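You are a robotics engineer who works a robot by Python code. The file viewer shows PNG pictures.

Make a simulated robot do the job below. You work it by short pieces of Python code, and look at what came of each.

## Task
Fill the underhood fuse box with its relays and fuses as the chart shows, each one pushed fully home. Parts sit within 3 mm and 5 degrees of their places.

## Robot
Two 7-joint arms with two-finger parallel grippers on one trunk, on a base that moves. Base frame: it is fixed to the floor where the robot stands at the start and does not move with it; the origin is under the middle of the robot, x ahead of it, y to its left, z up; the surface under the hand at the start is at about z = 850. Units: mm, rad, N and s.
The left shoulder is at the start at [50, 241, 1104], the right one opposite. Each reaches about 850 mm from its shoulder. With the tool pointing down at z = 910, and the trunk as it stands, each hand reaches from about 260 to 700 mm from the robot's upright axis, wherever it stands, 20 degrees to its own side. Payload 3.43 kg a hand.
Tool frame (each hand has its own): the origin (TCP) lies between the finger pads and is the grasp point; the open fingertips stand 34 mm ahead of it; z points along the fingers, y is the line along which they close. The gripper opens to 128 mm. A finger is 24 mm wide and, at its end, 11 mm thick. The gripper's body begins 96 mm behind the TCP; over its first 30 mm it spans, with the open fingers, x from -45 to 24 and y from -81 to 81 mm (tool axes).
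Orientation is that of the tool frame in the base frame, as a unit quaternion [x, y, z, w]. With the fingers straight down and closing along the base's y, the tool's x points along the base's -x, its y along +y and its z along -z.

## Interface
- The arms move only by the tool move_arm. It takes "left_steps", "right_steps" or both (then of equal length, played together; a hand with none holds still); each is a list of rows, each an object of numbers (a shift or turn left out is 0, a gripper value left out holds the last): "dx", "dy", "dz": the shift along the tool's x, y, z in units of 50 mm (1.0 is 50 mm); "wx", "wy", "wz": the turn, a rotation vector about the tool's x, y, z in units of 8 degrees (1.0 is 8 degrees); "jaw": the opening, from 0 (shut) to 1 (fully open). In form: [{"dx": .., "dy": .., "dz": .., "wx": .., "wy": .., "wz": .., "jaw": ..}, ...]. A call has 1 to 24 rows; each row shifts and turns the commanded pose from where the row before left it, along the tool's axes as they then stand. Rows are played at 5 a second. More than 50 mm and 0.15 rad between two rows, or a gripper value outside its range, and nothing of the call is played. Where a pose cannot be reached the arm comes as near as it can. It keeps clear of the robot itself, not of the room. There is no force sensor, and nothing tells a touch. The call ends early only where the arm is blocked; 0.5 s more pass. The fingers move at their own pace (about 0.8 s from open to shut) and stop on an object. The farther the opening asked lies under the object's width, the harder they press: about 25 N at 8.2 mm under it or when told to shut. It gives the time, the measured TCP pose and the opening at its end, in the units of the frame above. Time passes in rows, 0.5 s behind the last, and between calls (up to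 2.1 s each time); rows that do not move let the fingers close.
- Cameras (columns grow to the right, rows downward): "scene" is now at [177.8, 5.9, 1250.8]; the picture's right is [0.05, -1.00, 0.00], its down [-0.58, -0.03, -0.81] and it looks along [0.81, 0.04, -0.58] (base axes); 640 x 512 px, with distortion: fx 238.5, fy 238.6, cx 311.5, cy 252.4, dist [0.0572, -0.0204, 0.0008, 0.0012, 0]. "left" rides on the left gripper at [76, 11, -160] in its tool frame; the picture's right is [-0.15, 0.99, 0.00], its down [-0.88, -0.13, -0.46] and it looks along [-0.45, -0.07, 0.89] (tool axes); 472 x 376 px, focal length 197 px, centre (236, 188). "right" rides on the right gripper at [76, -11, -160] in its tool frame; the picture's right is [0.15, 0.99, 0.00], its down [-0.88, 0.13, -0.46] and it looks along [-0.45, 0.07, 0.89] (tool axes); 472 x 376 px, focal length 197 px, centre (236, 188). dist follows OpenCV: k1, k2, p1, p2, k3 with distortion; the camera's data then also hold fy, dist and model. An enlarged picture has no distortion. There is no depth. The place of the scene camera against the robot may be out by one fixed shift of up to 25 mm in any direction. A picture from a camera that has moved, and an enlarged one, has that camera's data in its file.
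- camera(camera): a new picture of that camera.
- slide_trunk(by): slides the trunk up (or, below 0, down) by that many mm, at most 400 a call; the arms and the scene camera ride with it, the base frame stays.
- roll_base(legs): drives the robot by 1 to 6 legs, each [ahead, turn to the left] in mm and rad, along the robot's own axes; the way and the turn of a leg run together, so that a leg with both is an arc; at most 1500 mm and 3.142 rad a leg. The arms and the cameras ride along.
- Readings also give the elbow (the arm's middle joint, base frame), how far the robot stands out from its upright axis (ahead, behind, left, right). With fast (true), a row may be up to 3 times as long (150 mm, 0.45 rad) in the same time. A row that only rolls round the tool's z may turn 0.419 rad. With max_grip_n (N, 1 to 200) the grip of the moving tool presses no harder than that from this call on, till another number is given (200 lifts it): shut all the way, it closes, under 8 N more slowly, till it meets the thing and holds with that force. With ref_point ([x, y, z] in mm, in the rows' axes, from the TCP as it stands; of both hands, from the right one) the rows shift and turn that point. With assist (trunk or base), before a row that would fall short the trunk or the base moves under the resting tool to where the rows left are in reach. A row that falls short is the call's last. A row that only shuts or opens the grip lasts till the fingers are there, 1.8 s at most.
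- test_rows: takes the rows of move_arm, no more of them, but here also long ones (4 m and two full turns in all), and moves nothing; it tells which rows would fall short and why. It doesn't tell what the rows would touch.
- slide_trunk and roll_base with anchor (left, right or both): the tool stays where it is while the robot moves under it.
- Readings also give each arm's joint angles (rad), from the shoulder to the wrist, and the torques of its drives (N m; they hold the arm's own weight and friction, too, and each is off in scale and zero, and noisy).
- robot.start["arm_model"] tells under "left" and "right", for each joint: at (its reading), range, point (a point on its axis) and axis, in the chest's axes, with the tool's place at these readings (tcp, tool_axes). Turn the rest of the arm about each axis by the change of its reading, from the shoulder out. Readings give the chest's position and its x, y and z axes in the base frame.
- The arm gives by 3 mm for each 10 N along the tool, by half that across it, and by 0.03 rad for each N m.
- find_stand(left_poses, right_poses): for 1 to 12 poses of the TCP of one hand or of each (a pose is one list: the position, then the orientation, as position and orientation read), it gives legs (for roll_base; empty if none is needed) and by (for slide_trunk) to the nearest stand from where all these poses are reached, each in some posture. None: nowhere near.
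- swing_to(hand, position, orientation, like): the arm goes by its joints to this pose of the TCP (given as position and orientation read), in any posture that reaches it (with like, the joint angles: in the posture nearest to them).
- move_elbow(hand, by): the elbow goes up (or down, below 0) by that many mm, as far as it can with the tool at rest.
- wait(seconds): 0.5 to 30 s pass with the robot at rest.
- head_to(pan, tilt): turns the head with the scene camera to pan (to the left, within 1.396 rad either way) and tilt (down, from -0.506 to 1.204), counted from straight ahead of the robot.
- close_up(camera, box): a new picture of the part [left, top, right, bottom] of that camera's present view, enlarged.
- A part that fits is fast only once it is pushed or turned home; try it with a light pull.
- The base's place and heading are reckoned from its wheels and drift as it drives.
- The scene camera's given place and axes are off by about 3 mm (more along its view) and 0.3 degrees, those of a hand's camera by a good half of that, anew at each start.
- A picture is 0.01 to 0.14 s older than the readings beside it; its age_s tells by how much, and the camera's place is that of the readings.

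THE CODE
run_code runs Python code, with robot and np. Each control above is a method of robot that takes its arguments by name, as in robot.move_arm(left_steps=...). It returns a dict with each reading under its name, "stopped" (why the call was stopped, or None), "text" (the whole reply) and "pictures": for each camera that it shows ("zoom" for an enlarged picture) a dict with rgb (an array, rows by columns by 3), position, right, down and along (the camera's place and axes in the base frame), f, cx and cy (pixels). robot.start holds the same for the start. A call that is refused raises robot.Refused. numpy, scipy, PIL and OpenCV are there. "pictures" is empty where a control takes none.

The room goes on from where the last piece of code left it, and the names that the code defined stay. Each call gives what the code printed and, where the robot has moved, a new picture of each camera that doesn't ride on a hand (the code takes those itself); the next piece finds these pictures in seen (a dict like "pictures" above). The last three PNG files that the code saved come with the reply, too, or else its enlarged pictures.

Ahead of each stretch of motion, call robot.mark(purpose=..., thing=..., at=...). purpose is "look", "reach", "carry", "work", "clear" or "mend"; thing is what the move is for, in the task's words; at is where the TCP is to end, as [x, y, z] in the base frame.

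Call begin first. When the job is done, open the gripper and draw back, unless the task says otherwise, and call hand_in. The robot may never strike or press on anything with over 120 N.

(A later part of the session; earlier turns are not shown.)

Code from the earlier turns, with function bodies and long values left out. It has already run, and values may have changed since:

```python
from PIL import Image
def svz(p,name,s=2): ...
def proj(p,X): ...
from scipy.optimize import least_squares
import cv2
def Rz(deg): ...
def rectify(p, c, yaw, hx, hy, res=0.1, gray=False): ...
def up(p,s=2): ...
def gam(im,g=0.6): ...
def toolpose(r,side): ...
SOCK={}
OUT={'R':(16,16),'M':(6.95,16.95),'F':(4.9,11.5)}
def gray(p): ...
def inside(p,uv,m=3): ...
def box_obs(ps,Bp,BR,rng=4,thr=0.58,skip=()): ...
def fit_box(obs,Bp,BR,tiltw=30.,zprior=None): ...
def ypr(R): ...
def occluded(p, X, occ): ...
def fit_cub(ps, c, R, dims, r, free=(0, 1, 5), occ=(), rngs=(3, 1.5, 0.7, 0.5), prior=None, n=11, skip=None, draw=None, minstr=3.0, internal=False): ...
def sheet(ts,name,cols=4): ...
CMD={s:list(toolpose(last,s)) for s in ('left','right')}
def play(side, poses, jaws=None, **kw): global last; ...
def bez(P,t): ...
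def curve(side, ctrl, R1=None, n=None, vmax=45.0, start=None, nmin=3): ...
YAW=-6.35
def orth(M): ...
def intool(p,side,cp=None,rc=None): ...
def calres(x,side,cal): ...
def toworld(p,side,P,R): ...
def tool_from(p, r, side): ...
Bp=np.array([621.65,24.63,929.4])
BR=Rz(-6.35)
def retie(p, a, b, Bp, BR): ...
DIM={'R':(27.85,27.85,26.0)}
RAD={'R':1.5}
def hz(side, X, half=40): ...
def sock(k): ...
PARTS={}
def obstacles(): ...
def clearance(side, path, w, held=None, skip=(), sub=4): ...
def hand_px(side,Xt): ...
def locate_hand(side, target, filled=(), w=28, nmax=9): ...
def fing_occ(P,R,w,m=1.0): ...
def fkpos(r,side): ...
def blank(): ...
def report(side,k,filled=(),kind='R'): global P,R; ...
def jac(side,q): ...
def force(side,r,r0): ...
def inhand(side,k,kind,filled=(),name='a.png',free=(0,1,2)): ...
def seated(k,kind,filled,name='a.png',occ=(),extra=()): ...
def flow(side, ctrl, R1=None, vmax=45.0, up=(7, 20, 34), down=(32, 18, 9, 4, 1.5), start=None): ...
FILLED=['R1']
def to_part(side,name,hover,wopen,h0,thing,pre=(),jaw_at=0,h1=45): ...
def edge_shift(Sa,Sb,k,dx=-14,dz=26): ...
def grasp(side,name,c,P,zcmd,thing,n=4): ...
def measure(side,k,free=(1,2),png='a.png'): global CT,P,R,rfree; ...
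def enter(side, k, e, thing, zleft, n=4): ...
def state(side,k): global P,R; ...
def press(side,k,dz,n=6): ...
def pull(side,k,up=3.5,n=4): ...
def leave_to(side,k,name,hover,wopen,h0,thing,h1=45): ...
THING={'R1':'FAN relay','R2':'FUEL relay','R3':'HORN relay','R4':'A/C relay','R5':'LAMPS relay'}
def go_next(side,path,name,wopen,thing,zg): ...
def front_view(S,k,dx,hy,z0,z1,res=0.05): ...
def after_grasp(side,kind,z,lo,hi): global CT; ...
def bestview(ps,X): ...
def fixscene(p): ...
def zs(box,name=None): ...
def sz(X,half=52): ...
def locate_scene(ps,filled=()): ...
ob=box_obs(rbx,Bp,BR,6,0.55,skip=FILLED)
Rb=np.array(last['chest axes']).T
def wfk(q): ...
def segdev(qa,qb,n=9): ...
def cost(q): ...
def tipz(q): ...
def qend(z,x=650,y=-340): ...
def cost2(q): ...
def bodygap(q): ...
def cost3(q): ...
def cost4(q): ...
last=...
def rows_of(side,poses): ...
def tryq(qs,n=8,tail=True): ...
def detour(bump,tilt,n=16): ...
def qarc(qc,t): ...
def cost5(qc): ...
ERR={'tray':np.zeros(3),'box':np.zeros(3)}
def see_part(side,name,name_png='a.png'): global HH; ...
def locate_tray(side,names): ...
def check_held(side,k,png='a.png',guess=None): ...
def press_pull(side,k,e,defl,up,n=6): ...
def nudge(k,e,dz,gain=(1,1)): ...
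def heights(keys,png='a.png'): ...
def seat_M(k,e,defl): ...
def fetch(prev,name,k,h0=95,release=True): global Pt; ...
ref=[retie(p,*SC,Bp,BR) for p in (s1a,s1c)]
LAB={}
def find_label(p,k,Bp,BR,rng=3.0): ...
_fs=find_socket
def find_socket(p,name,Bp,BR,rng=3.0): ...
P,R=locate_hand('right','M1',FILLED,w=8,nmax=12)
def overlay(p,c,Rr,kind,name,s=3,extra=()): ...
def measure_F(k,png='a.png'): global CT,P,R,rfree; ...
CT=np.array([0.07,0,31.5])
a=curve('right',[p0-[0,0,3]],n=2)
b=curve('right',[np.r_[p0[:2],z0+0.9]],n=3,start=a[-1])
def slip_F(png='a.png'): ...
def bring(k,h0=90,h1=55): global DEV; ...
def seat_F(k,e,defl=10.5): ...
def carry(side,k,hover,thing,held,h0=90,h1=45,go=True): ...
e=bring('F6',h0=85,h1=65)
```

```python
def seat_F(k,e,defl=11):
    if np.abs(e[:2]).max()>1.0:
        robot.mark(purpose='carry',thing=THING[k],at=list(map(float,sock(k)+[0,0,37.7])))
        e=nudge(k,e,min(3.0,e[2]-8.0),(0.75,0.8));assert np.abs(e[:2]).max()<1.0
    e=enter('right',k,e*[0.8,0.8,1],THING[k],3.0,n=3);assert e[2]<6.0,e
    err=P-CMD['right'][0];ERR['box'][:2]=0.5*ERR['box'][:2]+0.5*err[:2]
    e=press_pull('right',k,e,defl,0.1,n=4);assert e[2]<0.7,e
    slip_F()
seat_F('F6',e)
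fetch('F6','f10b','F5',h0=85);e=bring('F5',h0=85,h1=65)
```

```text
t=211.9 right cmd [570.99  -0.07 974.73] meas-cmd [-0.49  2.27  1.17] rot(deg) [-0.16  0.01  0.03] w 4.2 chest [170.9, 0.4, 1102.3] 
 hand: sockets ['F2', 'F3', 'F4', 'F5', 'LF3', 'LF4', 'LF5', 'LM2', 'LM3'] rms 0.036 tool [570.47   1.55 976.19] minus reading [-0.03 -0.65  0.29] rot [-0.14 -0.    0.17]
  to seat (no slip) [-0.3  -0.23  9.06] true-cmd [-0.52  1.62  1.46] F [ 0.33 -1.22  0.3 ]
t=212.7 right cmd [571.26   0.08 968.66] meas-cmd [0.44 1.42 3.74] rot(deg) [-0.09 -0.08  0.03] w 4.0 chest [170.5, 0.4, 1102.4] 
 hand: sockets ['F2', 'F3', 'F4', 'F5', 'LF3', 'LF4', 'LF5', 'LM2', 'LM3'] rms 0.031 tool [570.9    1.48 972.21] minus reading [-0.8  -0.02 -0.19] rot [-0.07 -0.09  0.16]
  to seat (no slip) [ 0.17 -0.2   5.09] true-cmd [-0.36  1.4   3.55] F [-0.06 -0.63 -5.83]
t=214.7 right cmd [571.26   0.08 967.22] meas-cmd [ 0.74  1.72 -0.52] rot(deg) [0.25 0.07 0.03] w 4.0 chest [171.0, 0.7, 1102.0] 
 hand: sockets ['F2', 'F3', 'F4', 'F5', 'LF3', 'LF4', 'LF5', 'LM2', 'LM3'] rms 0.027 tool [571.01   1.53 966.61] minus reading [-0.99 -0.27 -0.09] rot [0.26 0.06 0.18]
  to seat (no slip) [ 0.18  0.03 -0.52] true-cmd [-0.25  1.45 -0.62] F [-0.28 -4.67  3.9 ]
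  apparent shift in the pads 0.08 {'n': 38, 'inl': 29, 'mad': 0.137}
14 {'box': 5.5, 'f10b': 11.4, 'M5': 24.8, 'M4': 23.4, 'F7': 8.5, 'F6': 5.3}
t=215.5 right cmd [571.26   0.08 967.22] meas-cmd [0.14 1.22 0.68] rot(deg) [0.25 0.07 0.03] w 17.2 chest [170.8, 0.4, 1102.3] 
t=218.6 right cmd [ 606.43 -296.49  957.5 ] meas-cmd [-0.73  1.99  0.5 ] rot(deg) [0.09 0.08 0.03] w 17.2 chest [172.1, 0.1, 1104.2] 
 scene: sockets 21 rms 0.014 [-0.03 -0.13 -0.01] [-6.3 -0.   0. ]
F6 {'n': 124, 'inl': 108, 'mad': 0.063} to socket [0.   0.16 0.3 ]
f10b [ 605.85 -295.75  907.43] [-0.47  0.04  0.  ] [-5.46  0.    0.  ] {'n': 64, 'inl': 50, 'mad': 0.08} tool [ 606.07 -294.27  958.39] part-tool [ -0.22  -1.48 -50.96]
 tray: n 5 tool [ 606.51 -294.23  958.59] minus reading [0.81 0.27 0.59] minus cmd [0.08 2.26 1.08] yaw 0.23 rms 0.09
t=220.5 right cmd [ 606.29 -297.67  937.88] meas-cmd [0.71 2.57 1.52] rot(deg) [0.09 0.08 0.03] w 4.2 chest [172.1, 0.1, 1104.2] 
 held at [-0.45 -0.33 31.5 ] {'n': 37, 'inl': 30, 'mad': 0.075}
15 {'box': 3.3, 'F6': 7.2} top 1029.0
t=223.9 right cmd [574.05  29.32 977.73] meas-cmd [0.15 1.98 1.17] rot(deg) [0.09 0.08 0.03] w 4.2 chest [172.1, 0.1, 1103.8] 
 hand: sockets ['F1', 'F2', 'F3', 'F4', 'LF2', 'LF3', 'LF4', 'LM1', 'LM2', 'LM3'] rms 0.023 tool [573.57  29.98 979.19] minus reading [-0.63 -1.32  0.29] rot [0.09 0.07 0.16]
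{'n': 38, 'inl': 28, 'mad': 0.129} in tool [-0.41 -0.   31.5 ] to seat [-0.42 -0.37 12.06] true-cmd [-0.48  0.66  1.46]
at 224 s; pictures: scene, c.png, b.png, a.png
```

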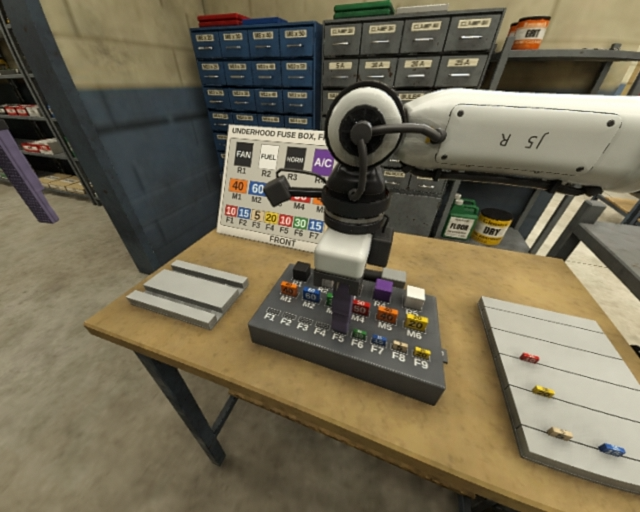

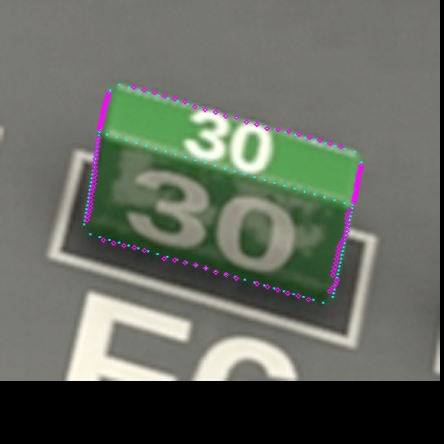

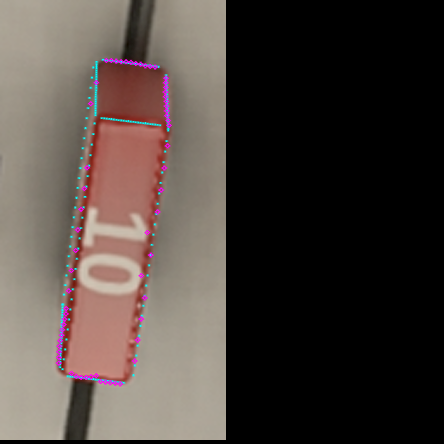

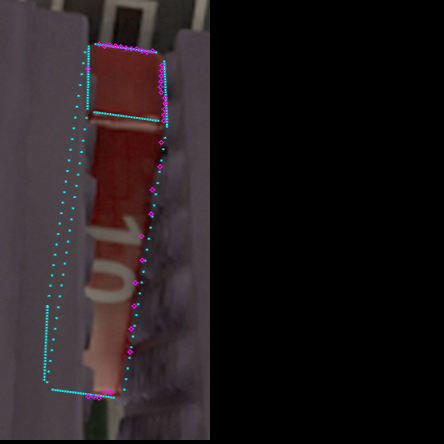

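```python
seat_F('F5',e)
fetch('F5','f20a','F4',h0=85);e=bring('F4',h0=85,h1=65)
```

```text
t=224.7 right cmd [574.41  29.57 968.66] meas-cmd [0.29 1.83 3.24] rot(deg) [ 0.32 -0.02  0.03] w 4.2 chest [171.8, 0.1, 1104.0] 
 hand: sockets ['F2', 'F3', 'F4', 'LF2', 'LF3', 'LF4', 'LM1', 'LM2', 'LM3'] rms 0.034 tool [574.16  30.83 972.34] minus reading [-0.54 -0.57  0.44] rot [ 0.32 -0.03  0.16]
  to seat (no slip) [0.11 0.68 5.22] true-cmd [-0.25  1.26  3.68] F [-0.46 -0.2  -6.24]
t=226.7 right cmd [574.41  29.57 967.23] meas-cmd [0.89 1.83 0.57] rot(deg) [0.25 0.07 0.03] w 4.2 chest [171.0, 0.2, 1102.8] 
 hand: sockets ['F2', 'F3', 'F4', 'LF2', 'LF3', 'LF4', 'LM1', 'LM2', 'LM3'] rms 0.024 tool [574.17  30.44 967.02] minus reading [-1.13 -0.96 -0.78] rot [0.24 0.06 0.13]
  to seat (no slip) [ 0.12  0.24 -0.1 ] true-cmd [-0.24  0.86 -0.2 ] F [-0.48  1.16  3.06]
  apparent shift in the pads 0.05 {'n': 38, 'inl': 29, 'mad': 0.149}
14 {'box': 5.4, 'f20a': 11.5, 'M4': 23.6, 'M3': 23.6, 'F6': 9.1, 'F5': 5.5}
t=227.5 right cmd [574.41  29.57 967.23] meas-cmd [0.59 1.33 1.07] rot(deg) [0.25 0.07 0.03] w 17.1 chest [170.9, 0.1, 1103.1] 
t=230.5 right cmd [ 562.1  -241.83  957.53] meas-cmd [2.   0.53 1.37] rot(deg) [0.25 0.07 0.03] w 17.1 chest [171.3, 1.6, 1103.5] 
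 scene: sockets 20 rms 0.022 [-0.04 -0.12 -0.03] [-6.3 -0.   0. ]
F5 {'n': 119, 'inl': 95, 'mad': 0.075} to socket [-0.    0.24  0.21]
f20a [ 562.97 -239.89  907.43] [0.91 0.61 0.  ] [-6.29  0.    0.  ] {'n': 66, 'inl': 55, 'mad': 0.058} tool [ 562.84 -241.34  958.67] part-tool [  0.13   1.45 -51.25]
 tray: n 4 tool [ 561.99 -241.72  959.19] minus reading [-2.11 -0.42  0.29] minus cmd [-0.11  0.1   1.66] yaw 0.16 rms 0.07
t=232.8 right cmd [ 562.15 -240.9   937.59] meas-cmd [2.45 0.1  2.51] rot(deg) [0.25 0.07 0.03] w 4.2 chest [171.3, 1.6, 1103.5] 
 held at [ 0.51 -0.19 31.5 ] {'n': 37, 'inl': 33, 'mad': 0.052}
14 {'box': 3.3, 'F5': 6.2} top 1028.0
Traceback (most recent call last):
  File "code96", line 3, in <module>
    fetch('F5','f20a','F4',h0=85);e=bring('F4',h0=85,h1=65)
                                    ~~~~~^^^^^^^^^^^^^^^^^^
  File "code91", line 4, in bring
    path=carry('right',k,hov,THING[k],sp['held'],h0=h0,h1=h1,go=False);t=play('right',path,test=True);assert 'every row' in t,t
  File "code93", line 7, in carry
    print(len(path),cl,'top',max(p[2] for p,_ in path).round());assert all(v>6.3 for n,v in cl.items() if n!='box') and cl.get('box',9)>1.5
                                                                       ^^^^^^^^^^^^^^^^^^^^^^^^^^^^^^^^^^^^^^^^^^^^^^^^^^^^^^^^^^^^^^^^^^^^
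AssertionError
at 233 s; pictures: scene, a.png, c.png, b.png
```

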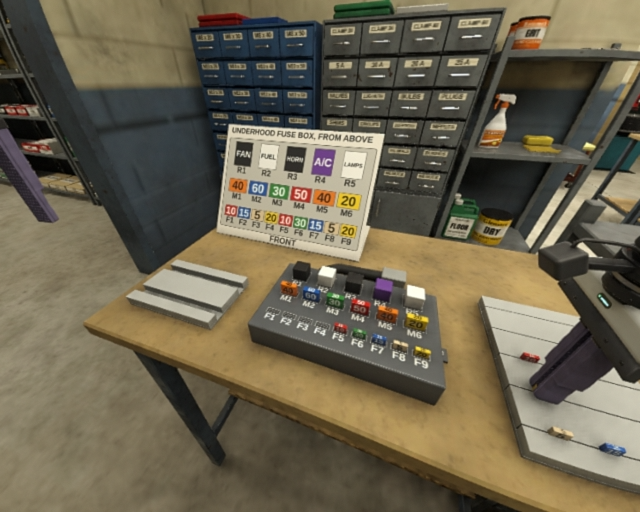

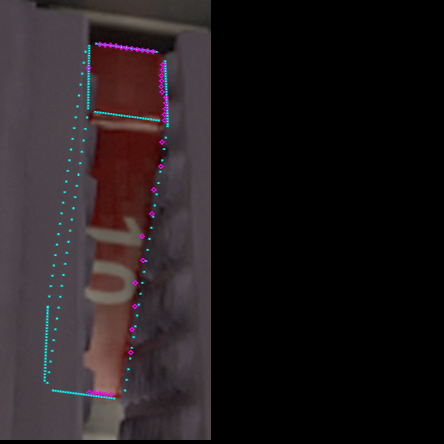

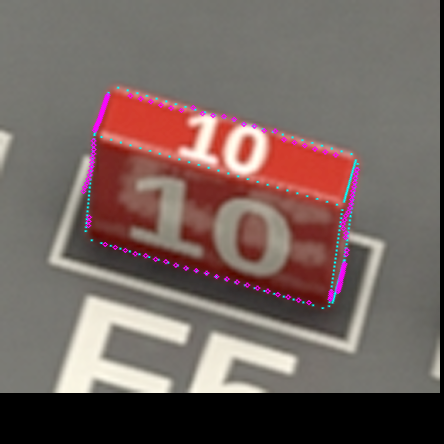

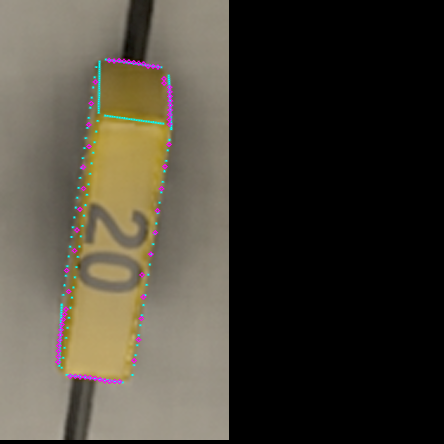

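```python
def carry(side,k,hover,thing,held,h0=90,h1=45,go=True):
    p0=CMD[side][0];tgt=np.r_[(sock(k)-CMD[side][1]@np.r_[CT[:2],0])[:2],hover]-ERR['box']
    path=flow(side,[p0+[0,0,h0*0.7],p0+[0,0,h0],p0+[0,0,h0],tgt+[0,0,h1],tgt+[0,0,h1*0.9],tgt+[0,0,h1*0.5],tgt])
    cl=clearance(side,path,2*held[1],held)
    if not go:
        print(len(path),cl,'top',max(p[2] for p,_ in path).round());assert all(v>5 for n,v in cl.items() if n!='box') and cl.get('box',9)>1.5
        return path
    robot.mark(purpose='carry',thing=thing,at=list(map(float,sock(k)+[0,0,CT[2]+DIM[k[0]][2]/2])))
    return play(side,path)
e=bring('F4',h0=85,h1=65)
```

```text
14 {'box': 3.3, 'F5': 6.2} top 1028.0
t=235.9 right cmd [577.24  57.08 977.73] meas-cmd [1.66 1.02 1.07] rot(deg) [0.09 0.08 0.03] w 4.2 chest [171.5, 0.2, 1104.2] 
 hand: sockets ['F1', 'F2', 'F3', 'LF1', 'LF2', 'LF3', 'LM1', 'LM2'] rms 0.013 tool [577.58  57.77 979.07] minus reading [-1.32 -0.33  0.27] rot [0.09 0.07 0.17]
{'n': 40, 'inl': 22, 'mad': 0.179} in tool [ 0.56  0.   31.5 ] to seat [ 0.49 -0.33 11.94] true-cmd [0.33 0.69 1.34]
at 236 s; pictures: scene, a.png
```

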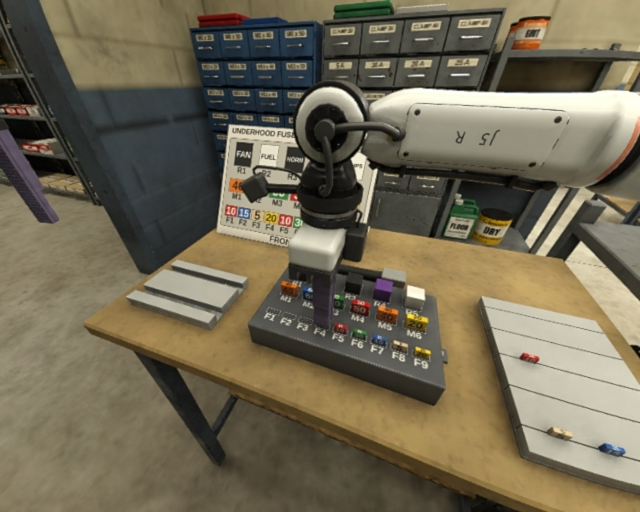

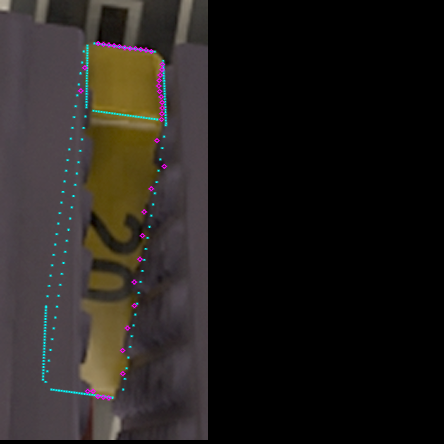

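```python
seat_F('F4',e,11.5)
fetch('F4','f5b','F3',h0=85);e=bring('F3',h0=85,h1=68)
```

```text
t=236.7 right cmd [576.89  57.39 968.78] meas-cmd [1.61 1.11 3.62] rot(deg) [0.25 0.07 0.03] w 4.2 chest [171.3, -0.0, 1104.3] 
 hand: sockets ['F1', 'F2', 'F3', 'LF1', 'LF2', 'LF3', 'LM1', 'LM2'] rms 0.024 tool [577.43  58.15 973.07] minus reading [-1.07 -0.35  0.67] rot [0.25 0.06 0.14]
  to seat (no slip) [0.3  0.11 5.95] true-cmd [0.54 0.76 4.29] F [-0.38  0.07 -4.86]
t=238.7 right cmd [576.89  57.39 967.22] meas-cmd [1.61 1.11 0.88] rot(deg) [ 0.24 -0.09 -0.14] w 4.2 chest [171.9, 0.2, 1103.9] 
 hand: sockets ['F1', 'F2', 'F3', 'LF1', 'LF2', 'LF3', 'LM1', 'LM2'] rms 0.018 tool [577.2   58.42 967.48] minus reading [-1.3  -0.08 -0.62] rot [ 0.24 -0.1   0.13]
  to seat (no slip) [0.13 0.36 0.35] true-cmd [0.31 1.03 0.25] F [-3.15 -1.27  3.63]
  apparent shift in the pads -0.02 {'n': 40, 'inl': 21, 'mad': 0.176}
14 {'box': 5.5, 'f5b': 11.3, 'M3': 24.2, 'F5': 8.5, 'F4': 5.9}
t=239.6 right cmd [576.89  57.39 967.22] meas-cmd [0.41 0.21 2.58] rot(deg) [ 0.24 -0.09 -0.14] w 16.8 chest [171.5, 0.1, 1104.2] 
t=242.7 right cmd [ 512.38 -235.8   957.31] meas-cmd [-1.08  1.9   2.49] rot(deg) [ 0.16 -0.01  0.03] w 16.8 chest [172.5, 0.2, 1106.7] 
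 scene: sockets 20 rms 0.033 [ 0.04 -0.09 -0.04] [-6.31  0.    0.  ]
F4 {'n': 124, 'inl': 118, 'mad': 0.021} to socket [-0.    0.12  0.25]
f5b [ 511.87 -233.81  907.43] [-0.45  1.16  0.  ] [-2.76  0.    0.  ] {'n': 60, 'inl': 46, 'mad': 0.093} tool [ 511.21 -233.61  958.88] part-tool [  0.66  -0.19 -51.45]
t=244.4 right cmd [ 512.89 -235.95  937.64] meas-cmd [-0.49  1.15  0.06] rot(deg) [ 0.16 -0.01  0.03] w 4.2 chest [172.6, 0.2, 1106.7] 
 held at [-0.14 -0.16 31.5 ] {'n': 38, 'inl': 35, 'mad': 0.046}
15 {'box': 3.3, 'F4': 7.0} top 1030.0
t=247.7 right cmd [580.18  86.76 977.73] meas-cmd [0.52 2.84 1.27] rot(deg) [0.   0.   0.03] w 4.1 chest [171.9, 0.7, 1103.4] 
 hand: sockets ['F1', 'F2', 'LF1', 'LF2', 'LM1'] rms 0.032 tool [579.92  88.63 979.04] minus reading [-0.78 -0.97  0.04] rot [ 0.   -0.01  0.15]
{'n': 38, 'inl': 29, 'mad': 0.133} in tool [-0.17  0.   31.5 ] to seat [-0.55  0.83 11.91] true-cmd [-0.25  1.87  1.31]
at 248 s; pictures: scene, c.png, b.png, a.png
```

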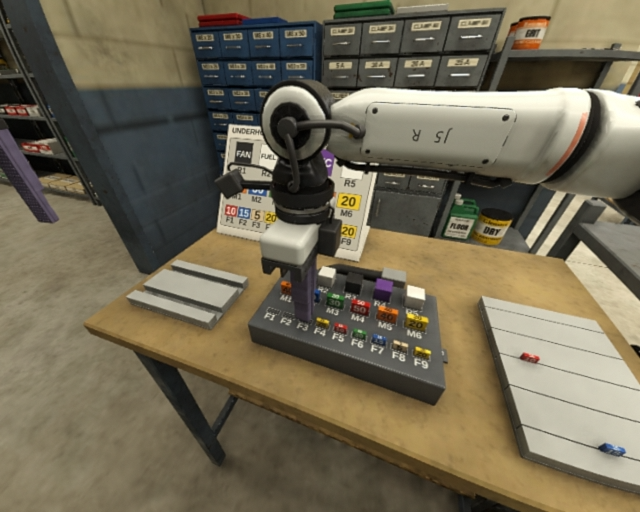

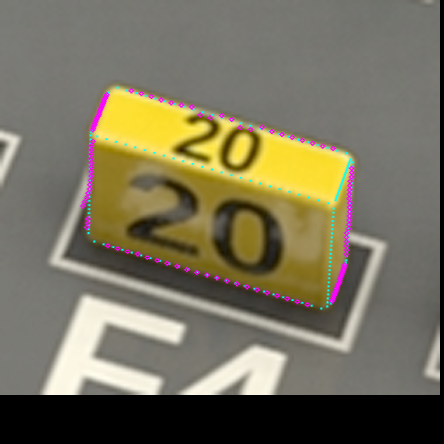

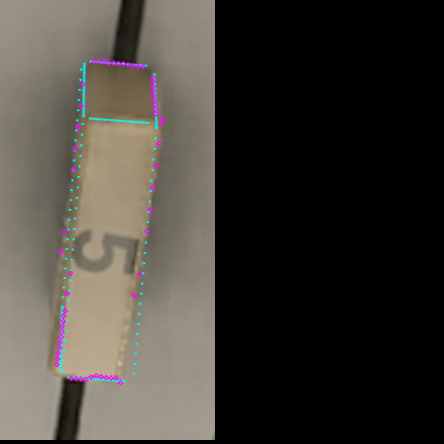

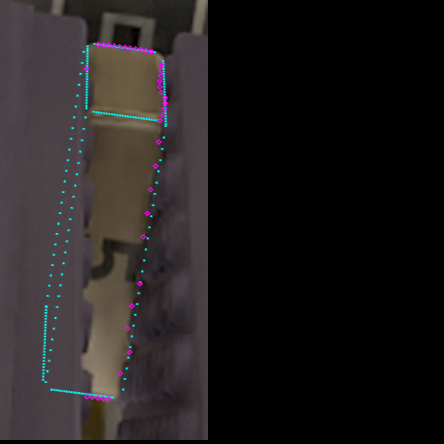

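```python
for k in ('R1','R2'):
    c=SOCK[k]+np.array([-23.6,0,0]);p=ref[0];f=_fs(p,k,Bp,BR,2)
    LAB[k]=(c,6.3,11,rectify(p,Bp+BR@(c+f[2]),YAW,6.3,11,0.1,gray=True))
def find_end(p,k,rng=2.5):
    hx,hy=OUT['F'];c=SOCK[k]+[0,hy-0.4,0];wx,wy=6.2,1.9
    I=rectify(p,Bp+BR@c,YAW,wx+rng,wy+rng,0.1,gray=True)
    X,Y=np.meshgrid(np.arange(wx,-wx-1e-6,-0.1),np.arange(wy,-wy-1e-6,-0.1)+hy-0.4,indexing='ij')
    d=np.maximum(np.abs(X)-hx,np.abs(Y)-hy);T=np.exp(-(d/0.4)**2).astype(np.float32)
    C=cv2.matchTemplate(I,T,cv2.TM_CCOEFF_NORMED);i,j=np.unravel_index(C.argmax(),C.shape)
    di=0.5*(C[i-1,j]-C[i+1,j])/(C[i-1,j]-2*C[i,j]+C[i+1,j]);dj=0.5*(C[i,j-1]-C[i,j+1])/(C[i,j-1]-2*C[i,j]+C[i,j+1])
    off=np.array([rng-(i+di)*0.1,rng-(j+dj)*0.1,0]);return Bp+BR@c,proj(p,Bp+BR@(c+off))[0],float(C[i,j]),off
def locate_end(k,labels,use_end=True):
    P0,_=toolpose(last,'right');P0=P0+[-0.7,-0.5,-0.2];R0=Rz(0.15)@toolpose(last,'right')[1];R0=Rz(ypr(Rz(0.15)@CMD['right'][1])[0]-ypr(R0)[0])@R0;obs=[]
    if use_end:
        g=toworld(hz('right',(0,0,33),30),'right',P0,R0);X,uv,sc,off=find_end(g,k);print('  end',round(sc,2),off)
        if sc>0.6:obs.append((g,X,uv))
    for l in labels:
        X=Bp+BR@LAB[l][0];g=toworld(hz('right',R0.T@(X-P0),36),'right',P0,R0);f=find_label(g,l,Bp,BR,3);print('  label',l,f and (round(f[1],2),f[2]))
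        if f:obs.append((g,X,f[0]))
    def fres(x):
        o=[]
        for g,X,uv in obs: o+=list((proj(toworld(g,'right',P0+x[:3],Rz(x[3])@R0),X)[0]-uv)*200/g['f'])
        return o+list(x*[0.05,0.05,0.08,0.5])
    s=least_squares(fres,np.zeros(4));Pn=P0+s.x[:3];print(' end-based tool',Pn,'n',len(obs),'dyaw %.2f'%s.x[3],'rms %.3f'%np.std(s.fun[:-4]));return Pn,Rz(s.x[3])@R0
print('full',P);_=locate_end('F3',['R2']);_=locate_end('F3',['R1','R2','M1']);blank()
```

```text
full [579.92  88.63 979.04]
  end 0.91 [0.01 0.37 0.  ]
  label R2 (0.99, array([-0.1 ,  0.59,  0.  ]))
 end-based tool [579.92  88.83 979.17] n 2 dyaw -0.11 rms 0.017
  end 0.91 [0.01 0.37 0.  ]
  label R1 (0.98, array([-0.15,  0.53,  0.  ]))
  label R2 (0.99, array([-0.1 ,  0.59,  0.  ]))
  label M1 (0.99, array([-0.07,  0.51,  0.  ]))
 end-based tool [579.94  88.72 979.01] n 4 dyaw -0.08 rms 0.037
at 248 s; pictures: a.png
```

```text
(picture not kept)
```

```python
_lh=locate_hand
def locate_hand(side,target,filled=(),w=28,nmax=9):
    if target not in('F1','F2'): return _lh(side,target,filled,w,nmax)
    high=last['right_position'][2]>974.5
    return locate_end(target,['R1','M1','F1'] if target=='F2' else ['R1','M1'],use_end=high)
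seat_F('F3',e,12)
fetch('F3','f15b','F2',h0=85);e=bring('F2',h0=85,h1=70)
```

```text
t=248.5 right cmd [580.54  86.05 968.81] meas-cmd [0.66 0.75 3.79] rot(deg) [ 0.31 -0.18  0.03] w 4.1 chest [171.6, 0.6, 1103.5] 
 hand: sockets ['F1', 'F2', 'LF1', 'LF2', 'LM1'] rms 0.025 tool [580.3   86.86 971.86] minus reading [-0.9   0.06 -0.74] rot [ 0.32 -0.18  0.13]
  to seat (no slip) [ 0.1  -0.7   4.73] true-cmd [-0.24  0.81  3.04] F [-0.23  0.08 -4.44]
t=250.4 right cmd [580.54  86.05 967.23] meas-cmd [ 0.06  1.85 -1.53] rot(deg) [0.57 0.05 0.11] w 4.1 chest [172.1, 1.1, 1103.1] 
 hand: sockets ['F1', 'F2', 'LF1', 'LF2', 'LM1'] rms 0.052 tool [580.55  87.36 966.24] minus reading [-0.05 -0.54  0.54] rot [0.58 0.04 0.17]
  to seat (no slip) [ 0.15 -0.06 -0.88] true-cmd [ 0.01  1.3  -0.98] F [-0.56 -2.3   5.61]
  apparent shift in the pads 0.03 {'n': 38, 'inl': 28, 'mad': 0.113}
16 {'box': 5.5, 'f15b': 11.1, 'M2': 23.7, 'F4': 8.3, 'F3': 5.6}
t=251.4 right cmd [580.54  86.05 967.23] meas-cmd [ 1.06 -0.65  1.57] rot(deg) [-0.08  0.09  0.03] w 17.1 chest [171.9, 0.7, 1103.4] 
t=254.9 right cmd [ 507.11 -285.62  957.22] meas-cmd [0.69 2.02 0.68] rot(deg) [-0.08  0.09  0.03] w 17.1 chest [171.6, 0.1, 1102.8] 
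 scene: sockets 18 rms 0.020 [-0.11 -0.08 -0.02] [-6.31 -0.    0.  ]
F3 {'n': 121, 'inl': 116, 'mad': 0.03} to socket [-0.    0.04  0.28]
f15b [ 506.89 -283.9   907.43] [0.1  0.81 0.  ] [-5.62  0.    0.  ] {'n': 66, 'inl': 50, 'mad': 0.098} tool [ 507.79 -284.    958.15] part-tool [ -0.9    0.1  -50.72]
t=256.5 right cmd [ 506.43 -285.55  937.96] meas-cmd [2.57 2.75 0.74] rot(deg) [-0.08  0.09  0.03] w 4.0 chest [171.5, 0.1, 1102.8] 
 held at [-0.57 -0.33 31.5 ] {'n': 38, 'inl': 33, 'mad': 0.066}
17 {'box': 3.3, 'F3': 7.5} top 1032.0
t=260.1 right cmd [583.65 116.09 977.73] meas-cmd [1.05 2.21 1.57] rot(deg) [-0.16  0.01  0.03] w 4.2 chest [171.1, 1.0, 1103.6] 
  end 0.91 [0.02 0.91 0.  ]
  label R1 (0.99, array([-0.11,  1.13,  0.  ]))
  label M1 (0.99, array([-0.04,  1.13,  0.  ]))
  label F1 (0.99, array([0.05, 1.13, 0.  ]))
 end-based tool [583.85 116.83 979.37] n 4 dyaw -0.04 rms 0.063
{'n': 37, 'inl': 32, 'mad': 0.112} in tool [-0.46  0.   31.5 ] to seat [ 0.24 -0.09 12.25] true-cmd [0.2  0.74 1.65]
at 260 s; pictures: scene, c.png, b.png, a.png
```

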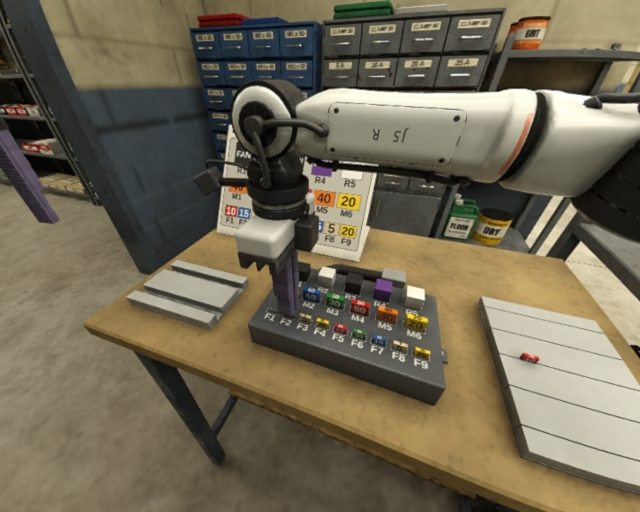

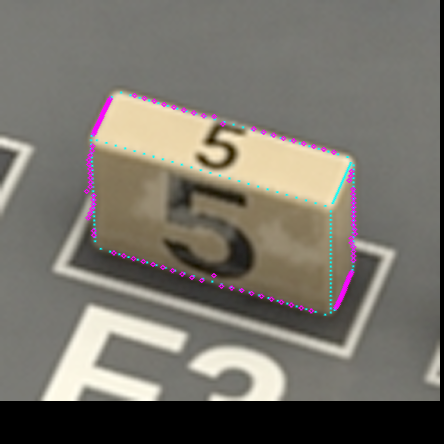

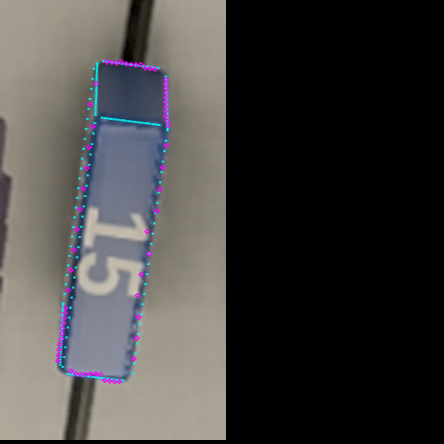

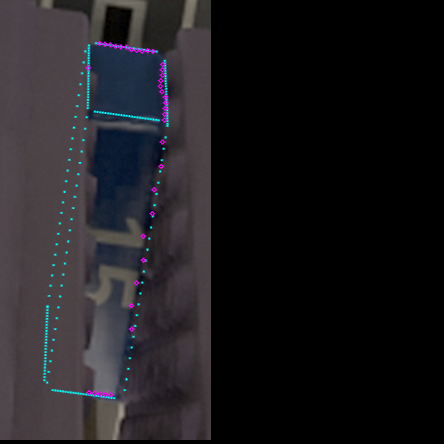

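```python
seat_F('F2',e,12.5)
fetch('F2','f10a','F1',h0=85);e=bring('F1',h0=85,h1=70)
```

```text
t=261.0 right cmd [583.47 116.18 968.47] meas-cmd [-0.07  0.92  4.23] rot(deg) [-0.25 -0.07 -0.14] w 4.2 chest [170.8, 0.7, 1103.7] 
  label R1 (0.99, array([-0.79, -0.64,  0.  ]))
  label M1 (0.98, array([-0.84, -0.67,  0.  ]))
  label F1 (0.99, array([-0.89, -0.68,  0.  ]))
 end-based tool [583.63 117.13 972.31] n 3 dyaw -0.03 rms 0.005
  to seat (no slip) [0.04 0.14 5.19] true-cmd [0.16 0.95 3.84] F [ 0.03  2.93 -4.29]
t=262.9 right cmd [583.47 116.18 967.22] meas-cmd [0.23 1.02 0.58] rot(deg) [-0.32  0.02  0.03] w 4.2 chest [171.4, 0.9, 1103.3] 
  label R1 (0.99, array([-0.33, -0.84,  0.  ]))
  label M1 (0.98, array([-0.55, -0.82,  0.  ]))
  label F1 (0.99, array([-0.69, -0.8 ,  0.  ]))
 end-based tool [583.75 117.23 966.86] n 3 dyaw -0.01 rms 0.015
  to seat (no slip) [ 0.1   0.21 -0.26] true-cmd [ 0.28  1.05 -0.36] F [0.26 3.09 6.32]
  apparent shift in the pads -0.05 {'n': 38, 'inl': 31, 'mad': 0.097}
15 {'box': 5.6, 'f10a': 11.4, 'M2': 24.1, 'M1': 24.1, 'F3': 9.4, 'F2': 5.9}
t=263.9 right cmd [583.47 116.18 967.22] meas-cmd [1.53 1.62 2.48] rot(deg) [0.26 0.23 0.03] w 17.0 chest [171.1, 1.0, 1103.6] 
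t=267.2 right cmd [ 611.82 -246.92  957.42] meas-cmd [0.38 1.02 2.08] rot(deg) [0.   0.   0.03] w 17.0 chest [171.1, 1.0, 1103.6] 
 scene: sockets 15 rms 0.033 [-0.12 -0.15  0.1 ] [-6.33  0.    0.  ]
F2 {'n': 123, 'inl': 120, 'mad': 0.026} to socket [-0.    0.05  0.31]
f10a [ 612.12 -245.75  907.43] [0.27 0.3  0.  ] [-5.54  0.    0.  ] {'n': 65, 'inl': 50, 'mad': 0.068} tool [ 611.84 -245.55  958.82] part-tool [  0.28  -0.19 -51.4 ]
t=269.0 right cmd [ 612.04 -247.06  937.72] meas-cmd [0.86 1.26 1.98] rot(deg) [0.   0.   0.03] w 4.1 chest [171.1, 1.0, 1103.6] 
 held at [-0.14 -0.31 31.5 ] {'n': 38, 'inl': 29, 'mad': 0.064}
16 {'box': 3.3, 'F2': 7.0} top 1032.0
t=272.5 right cmd [586.72 144.45 977.73] meas-cmd [-0.72  2.05  1.57] rot(deg) [0.   0.   0.03] w 4.1 chest [171.1, 1.0, 1103.3] 
  end 0.92 [-0.78  0.26  0.  ]
  label R1 (0.98, array([-0.95,  0.51,  0.  ]))
  label M1 None
 end-based tool [586.02 145.81 979.65] n 2 dyaw -0.10 rms 0.017
{'n': 39, 'inl': 27, 'mad': 0.134} in tool [-0.11 -0.   31.5 ] to seat [-0.82  0.39 12.53] true-cmd [-0.7   1.36  1.93]
at 272 s; pictures: scene, c.png, b.png, a.png
```

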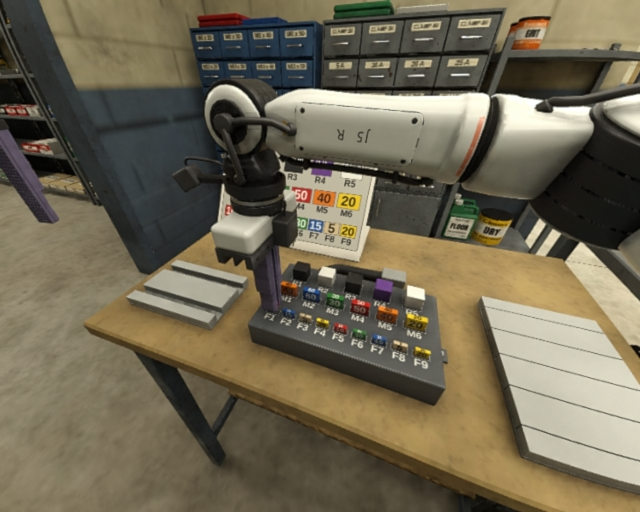

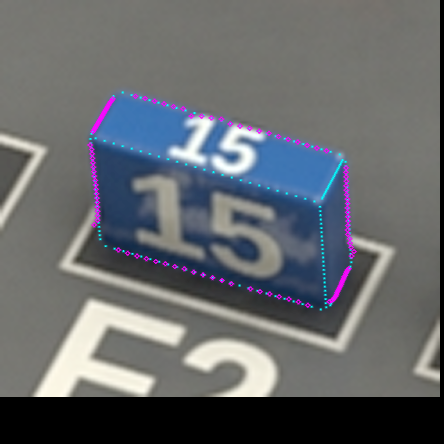

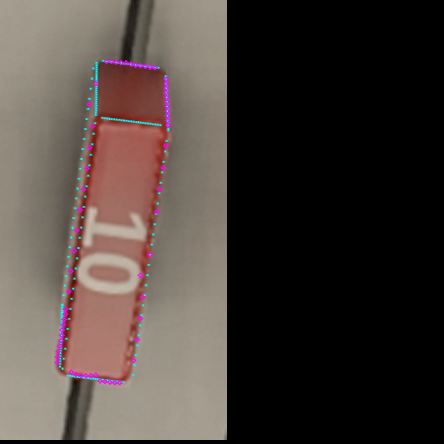

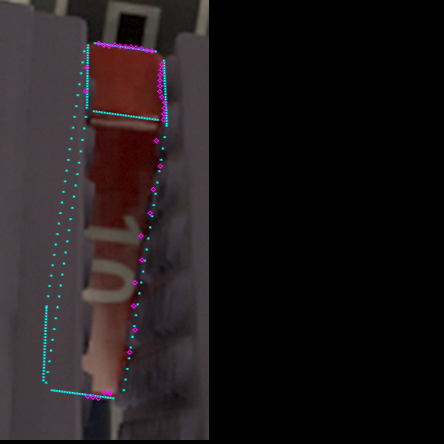

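```python
f0=fkpos(last,'right');e0=e.copy();P_h=P.copy()
e=enter('right','F1',e*[0.8,0.6,1],THING['F1'],3.0,n=3)
print('by joints',e0+BR.T@(Rb@(fkpos(last,'right')-f0)))
g=hz('right',(0,0,33),24);Image.fromarray(gam(up(g,2),0.5)).save('a.png')
```

```text
t=273.3 right cmd [587.34 144.14 968.2 ] meas-cmd [0.16 2.56 3.8 ] rot(deg) [ 0.32 -0.02  0.03] w 4.1 chest [170.7, 1.0, 1103.4] 
  label R1 (0.99, array([-0.73,  1.32,  0.  ]))
  label M1 None
 end-based tool [587.27 144.97 972.1 ] n 1 dyaw -0.01 rms 0.001
  to seat (no slip) [ 0.51 -0.13  4.97] true-cmd [-0.07  0.83  3.9 ] F [-0.23 -1.21 -5.29]
by joints [0.37 0.32 5.55]
at 273 s; pictures: scene, a.png
```

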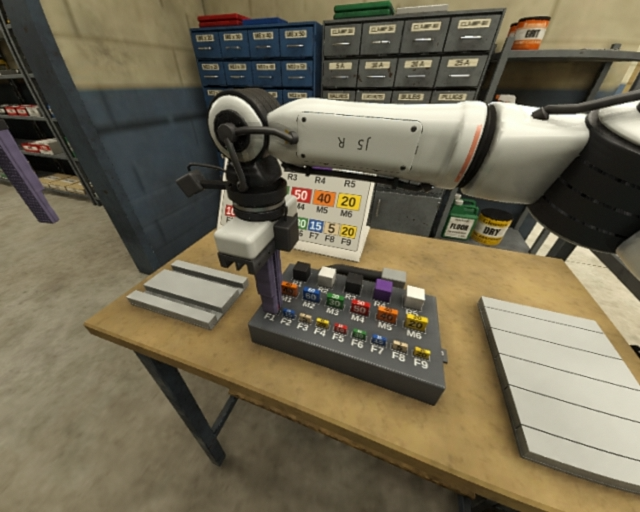

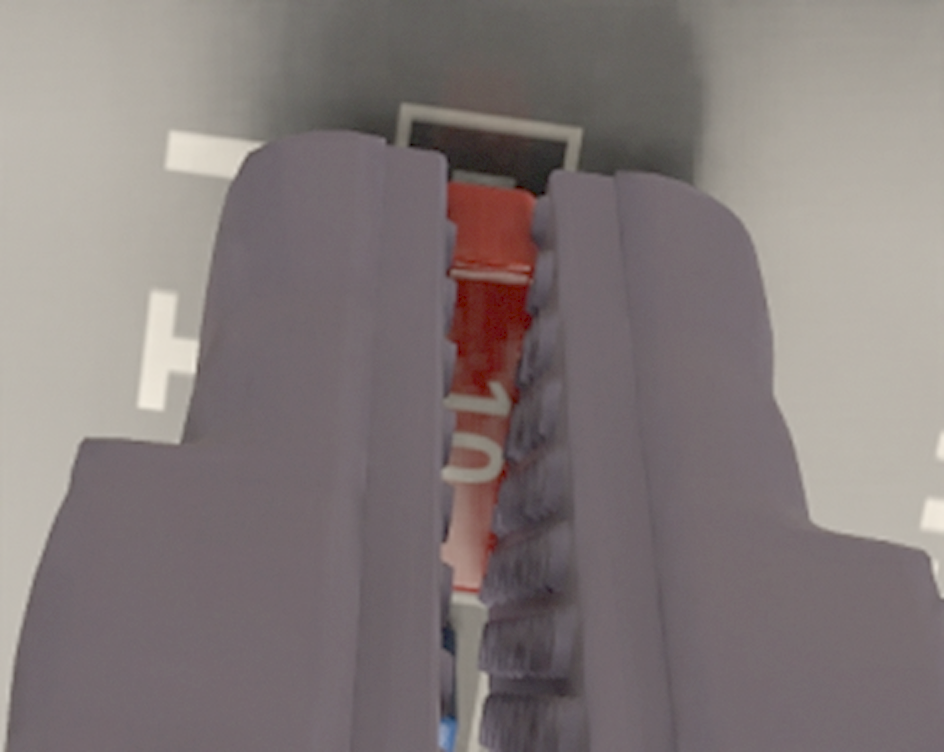

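```python
e=press_pull('right','F1',e,13,0.1,n=4);slip_F()
print('by joints',e0+BR.T@(Rb@(fkpos(last,'right')-f0)))
```

```text
t=275.2 right cmd [587.34 144.14 967.23] meas-cmd [ 0.06  0.46 -0.63] rot(deg) [ 0.16 -0.01  0.03] w 4.2 chest [171.2, 1.0, 1103.5] 
  label R1 (0.99, array([-0.5 , -0.91,  0.  ]))
  label M1 None
 end-based tool [587.32 144.9  966.34] n 1 dyaw 0.01 rms 0.002
  to seat (no slip) [ 0.57 -0.28 -0.79] true-cmd [-0.03  0.76 -0.89] F [-0.25  0.33  3.59]
  apparent shift in the pads 0.03 {'n': 39, 'inl': 22, 'mad': 0.179}
by joints [0.67 0.5  1.05]
at 275 s; pictures: scene, a.png
```

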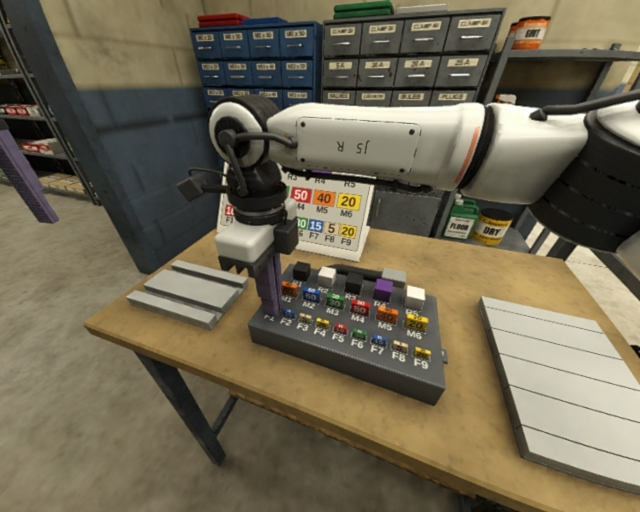

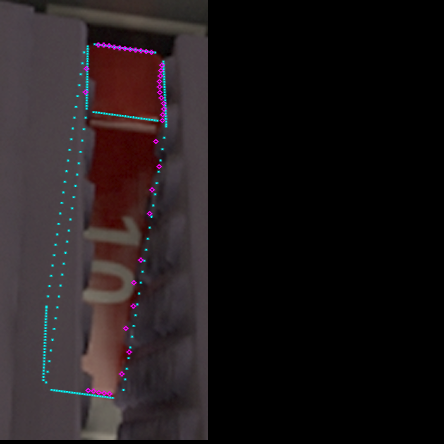

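```python
PARTS['F1']=(sock('F1')+[0,0,DIM['F'][2]/2],'F');FILLED.append('F1')
p0=CMD['right'][0];tgt=np.array([570,-40,1125.])
path=flow('right',[p0+[0,0,70],p0+[0,0,110],tgt+[0,70,0],tgt],down=(32,18,7))
print(len(path),clearance('right',path,17),play('right',path,test=True))
robot.mark(purpose='clear',thing=THING['F1'],at=list(map(float,tgt)))
play('right',[tuple(CMD['right'])],[17])
r=play('right',path,[None]*4+[128]+[None]*(len(path)-5))
Rf=robot.camera(camera='right')['pictures']['right'];svz(Rf,'b.png')
keys=[k for k in SOCK if k[0]!='L']
Ss=locate_scene([sz(sock(k)+[0,0,8]) for k in keys],FILLED)
for S,k in zip(Ss,keys):
    d=DIM[k[0]];c,Rr,_,info=fit_cub([S],sock(k)+[0,0,d[2]/2],BR,d,RAD[k[0]],free=(1,2),rngs=(1.2,0.9,0.6,0.5),n=21)
    print(k,info,BR.T@(c-sock(k))-[0,0,d[2]/2])
fin=zs([245,245,455,413]);Image.fromarray(up(fin,2)).save('c.png')
```

```text
10 {'box': 5.4, 'M1': 23.4, 'F2': 8.4, 'F1': 5.3} every row is in reach
t=276.0 right cmd [587.34 144.14 967.23] meas-cmd [2.06 1.66 3.07] rot(deg) [ 0.16 -0.01  0.03] w 16.7 chest [171.2, 1.0, 1103.8] 
t=278.4 right cmd [ 570.  -40. 1125.] meas-cmd [0.9 0.2 2.9] rot(deg) [0.09 0.08 0.03] w 128.1 chest [171.2, 0.9, 1103.6] 
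 scene: sockets 107 rms 0.040 [-0.03 -0.13 -0.07] [-6.3   0.    0.01]
R1 {'n': 116, 'inl': 100, 'mad': 0.097} [-0.   -0.28 -0.12]
R2 {'n': 125, 'inl': 118, 'mad': 0.06} [-0.   -0.42  0.44]
R3 {'n': 120, 'inl': 106, 'mad': 0.067} [ 0.   -0.33  0.41]
R4 {'n': 121, 'inl': 99, 'mad': 0.094} [ 0.   -0.02  0.32]
R5 {'n': 46, 'inl': 40, 'mad': 0.027} [0.   0.25 0.47]
M1 {'n': 125, 'inl': 119, 'mad': 0.025} [-0.    0.12  0.2 ]
M2 {'n': 120, 'inl': 115, 'mad': 0.047} [-0.    0.03  0.11]
M3 {'n': 120, 'inl': 102, 'mad': 0.057} [ 0.   -0.02  0.  ]
M4 {'n': 123, 'inl': 98, 'mad': 0.071} [0.  0.2 0.2]
M5 {'n': 123, 'inl': 95, 'mad': 0.102} [0.   0.33 0.25]
M6 {'n': 117, 'inl': 95, 'mad': 0.028} [0.   0.34 0.08]
F1 {'n': 125, 'inl': 118, 'mad': 0.062} [0.   0.01 0.18]
F2 {'n': 123, 'inl': 121, 'mad': 0.043} [0.   0.08 0.34]
F3 {'n': 121, 'inl': 113, 'mad': 0.053} [-0.    0.02  0.27]
F4 {'n': 124, 'inl': 118, 'mad': 0.026} [0.   0.13 0.25]
F5 {'n': 117, 'inl': 105, 'mad': 0.051} [0.   0.15 0.35]
F6 {'n': 124, 'inl': 115, 'mad': 0.065} [0.   0.12 0.22]
F7 {'n': 126, 'inl': 116, 'mad': 0.061} [-0.    0.24  0.25]
F8 {'n': 119, 'inl': 108, 'mad': 0.06} [0.   0.29 0.25]
F9 {'n': 119, 'inl': 102, 'mad': 0.053} [-0.    0.34  0.28]
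at 278 s; pictures: scene, b.png, c.png
```

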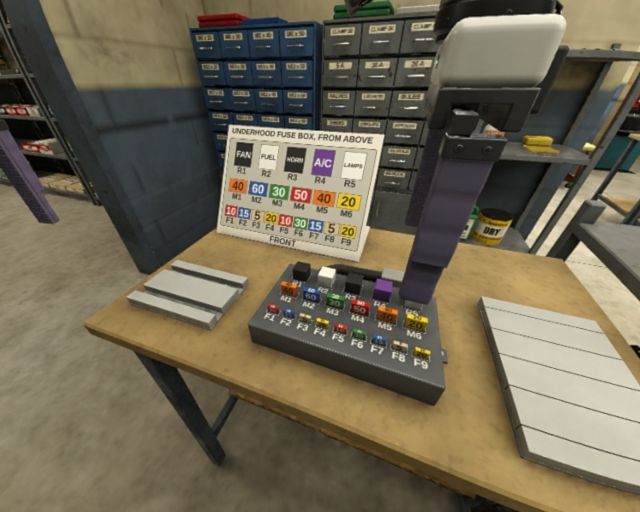

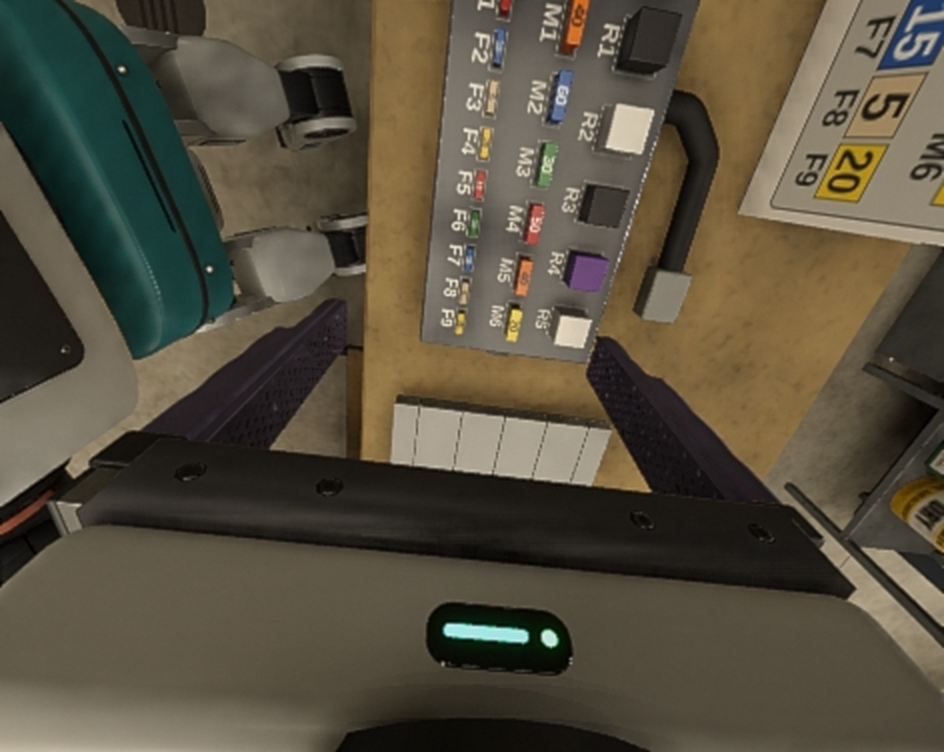

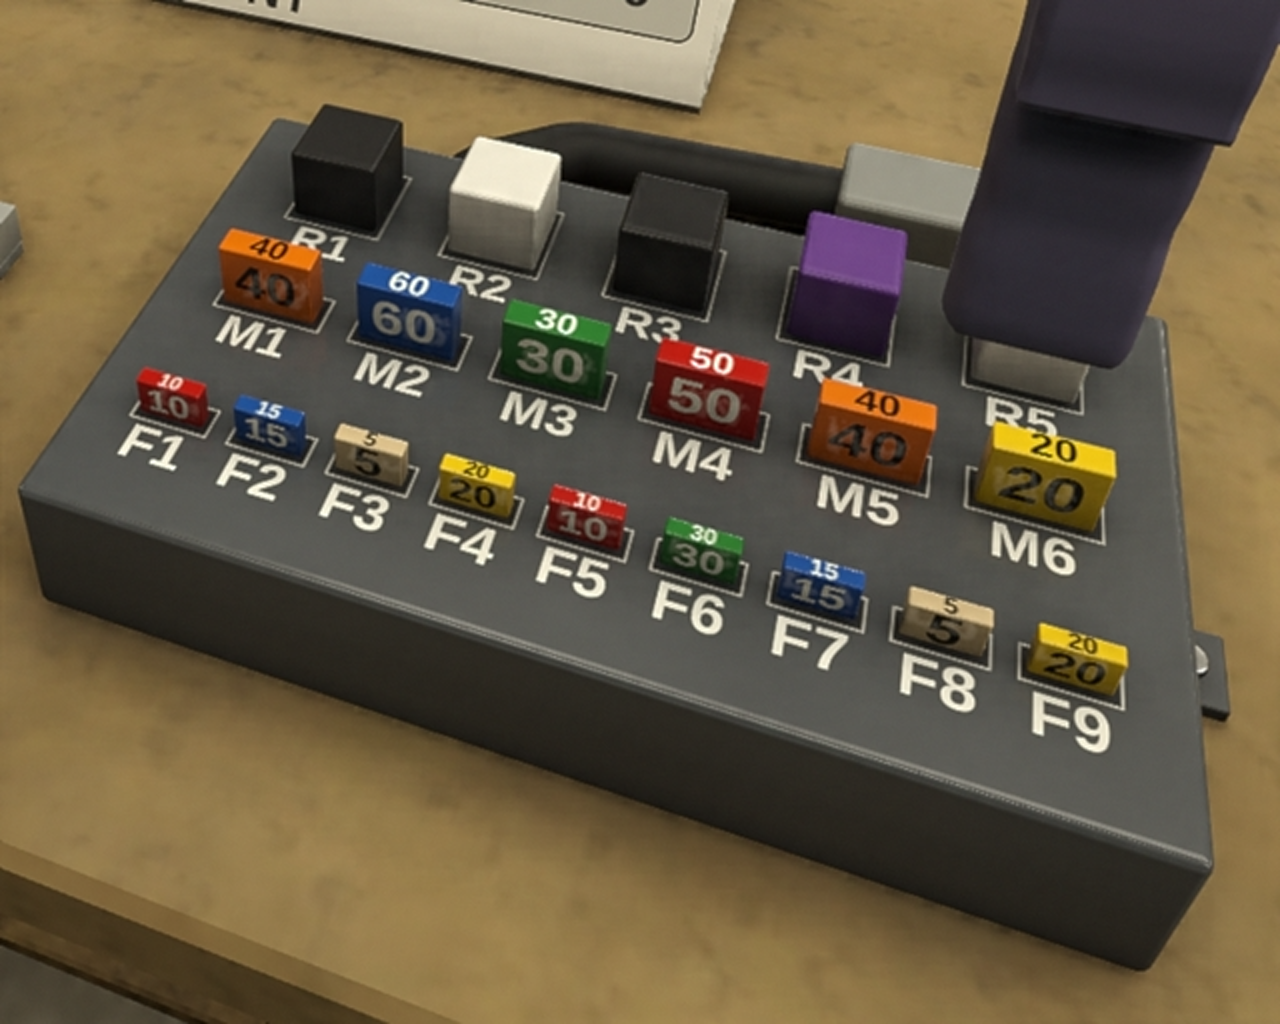

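```python
Pq,Rq=tool_from(Rf,last,'right')
hs={k:toworld(hz('right',Rq.T@(sock(k)+[-8,0,8]-Pq),36),'right',Pq,Rq) for k in keys if k!='F1'}
ob=box_obs(list(hs.values()),Bp,BR,4,0.68,skip=FILLED);a,b,e=fit_box(ob,Bp,BR,30);print(len(ob),a-Bp,ypr(b),round(e,3))
for S,k in zip(Ss,keys):
    if k not in hs: continue
    d=DIM[k[0]];H=retie(hs[k],a,b,Bp,BR)
    c,Rr,_,info=fit_cub([S,H],sock(k)+[0,0,d[2]/2],BR,d,RAD[k[0]],free=(0,1,2,5),rngs=(0.9,0.6,0.5),n=21,occ=fing_occ(Pq,Rq,128,4))
    print(k,info,BR.T@(c-sock(k))-[0,0,d[2]/2],'yaw %.1f'%ypr(BR.T@Rr)[0])
ch=zs([205,115,400,271],'a.png')
```

```text
Traceback (most recent call last):
  File "code105", line 3, in <module>
    hs={k:toworld(hz('right',Rq.T@(sock(k)+[-8,0,8]-Pq),36),'right',Pq,Rq) for k in keys if k!='F1'}
                  ~~^^^^^^^^^^^^^^^^^^^^^^^^^^^^^^^^^^^^^^^
  File "code25", line 12, in hz
    return zoom(side,[u-half,v-half*0.797,u+half,v+half*0.797])
  File "code3", line 2, in zoom
    p=robot.close_up(camera=cam,box=[int(round(b)) for b in box])['pictures']['zoom']
      ~~~~~~~~~~~~~~^^^^^^^^^^^^^^^^^^^^^^^^^^^^^^^^^^^^^^^^^^^^^
Refused: -7 is not a number from 0 to 376
at 278 s; pictures: none, as the robot has not moved
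```

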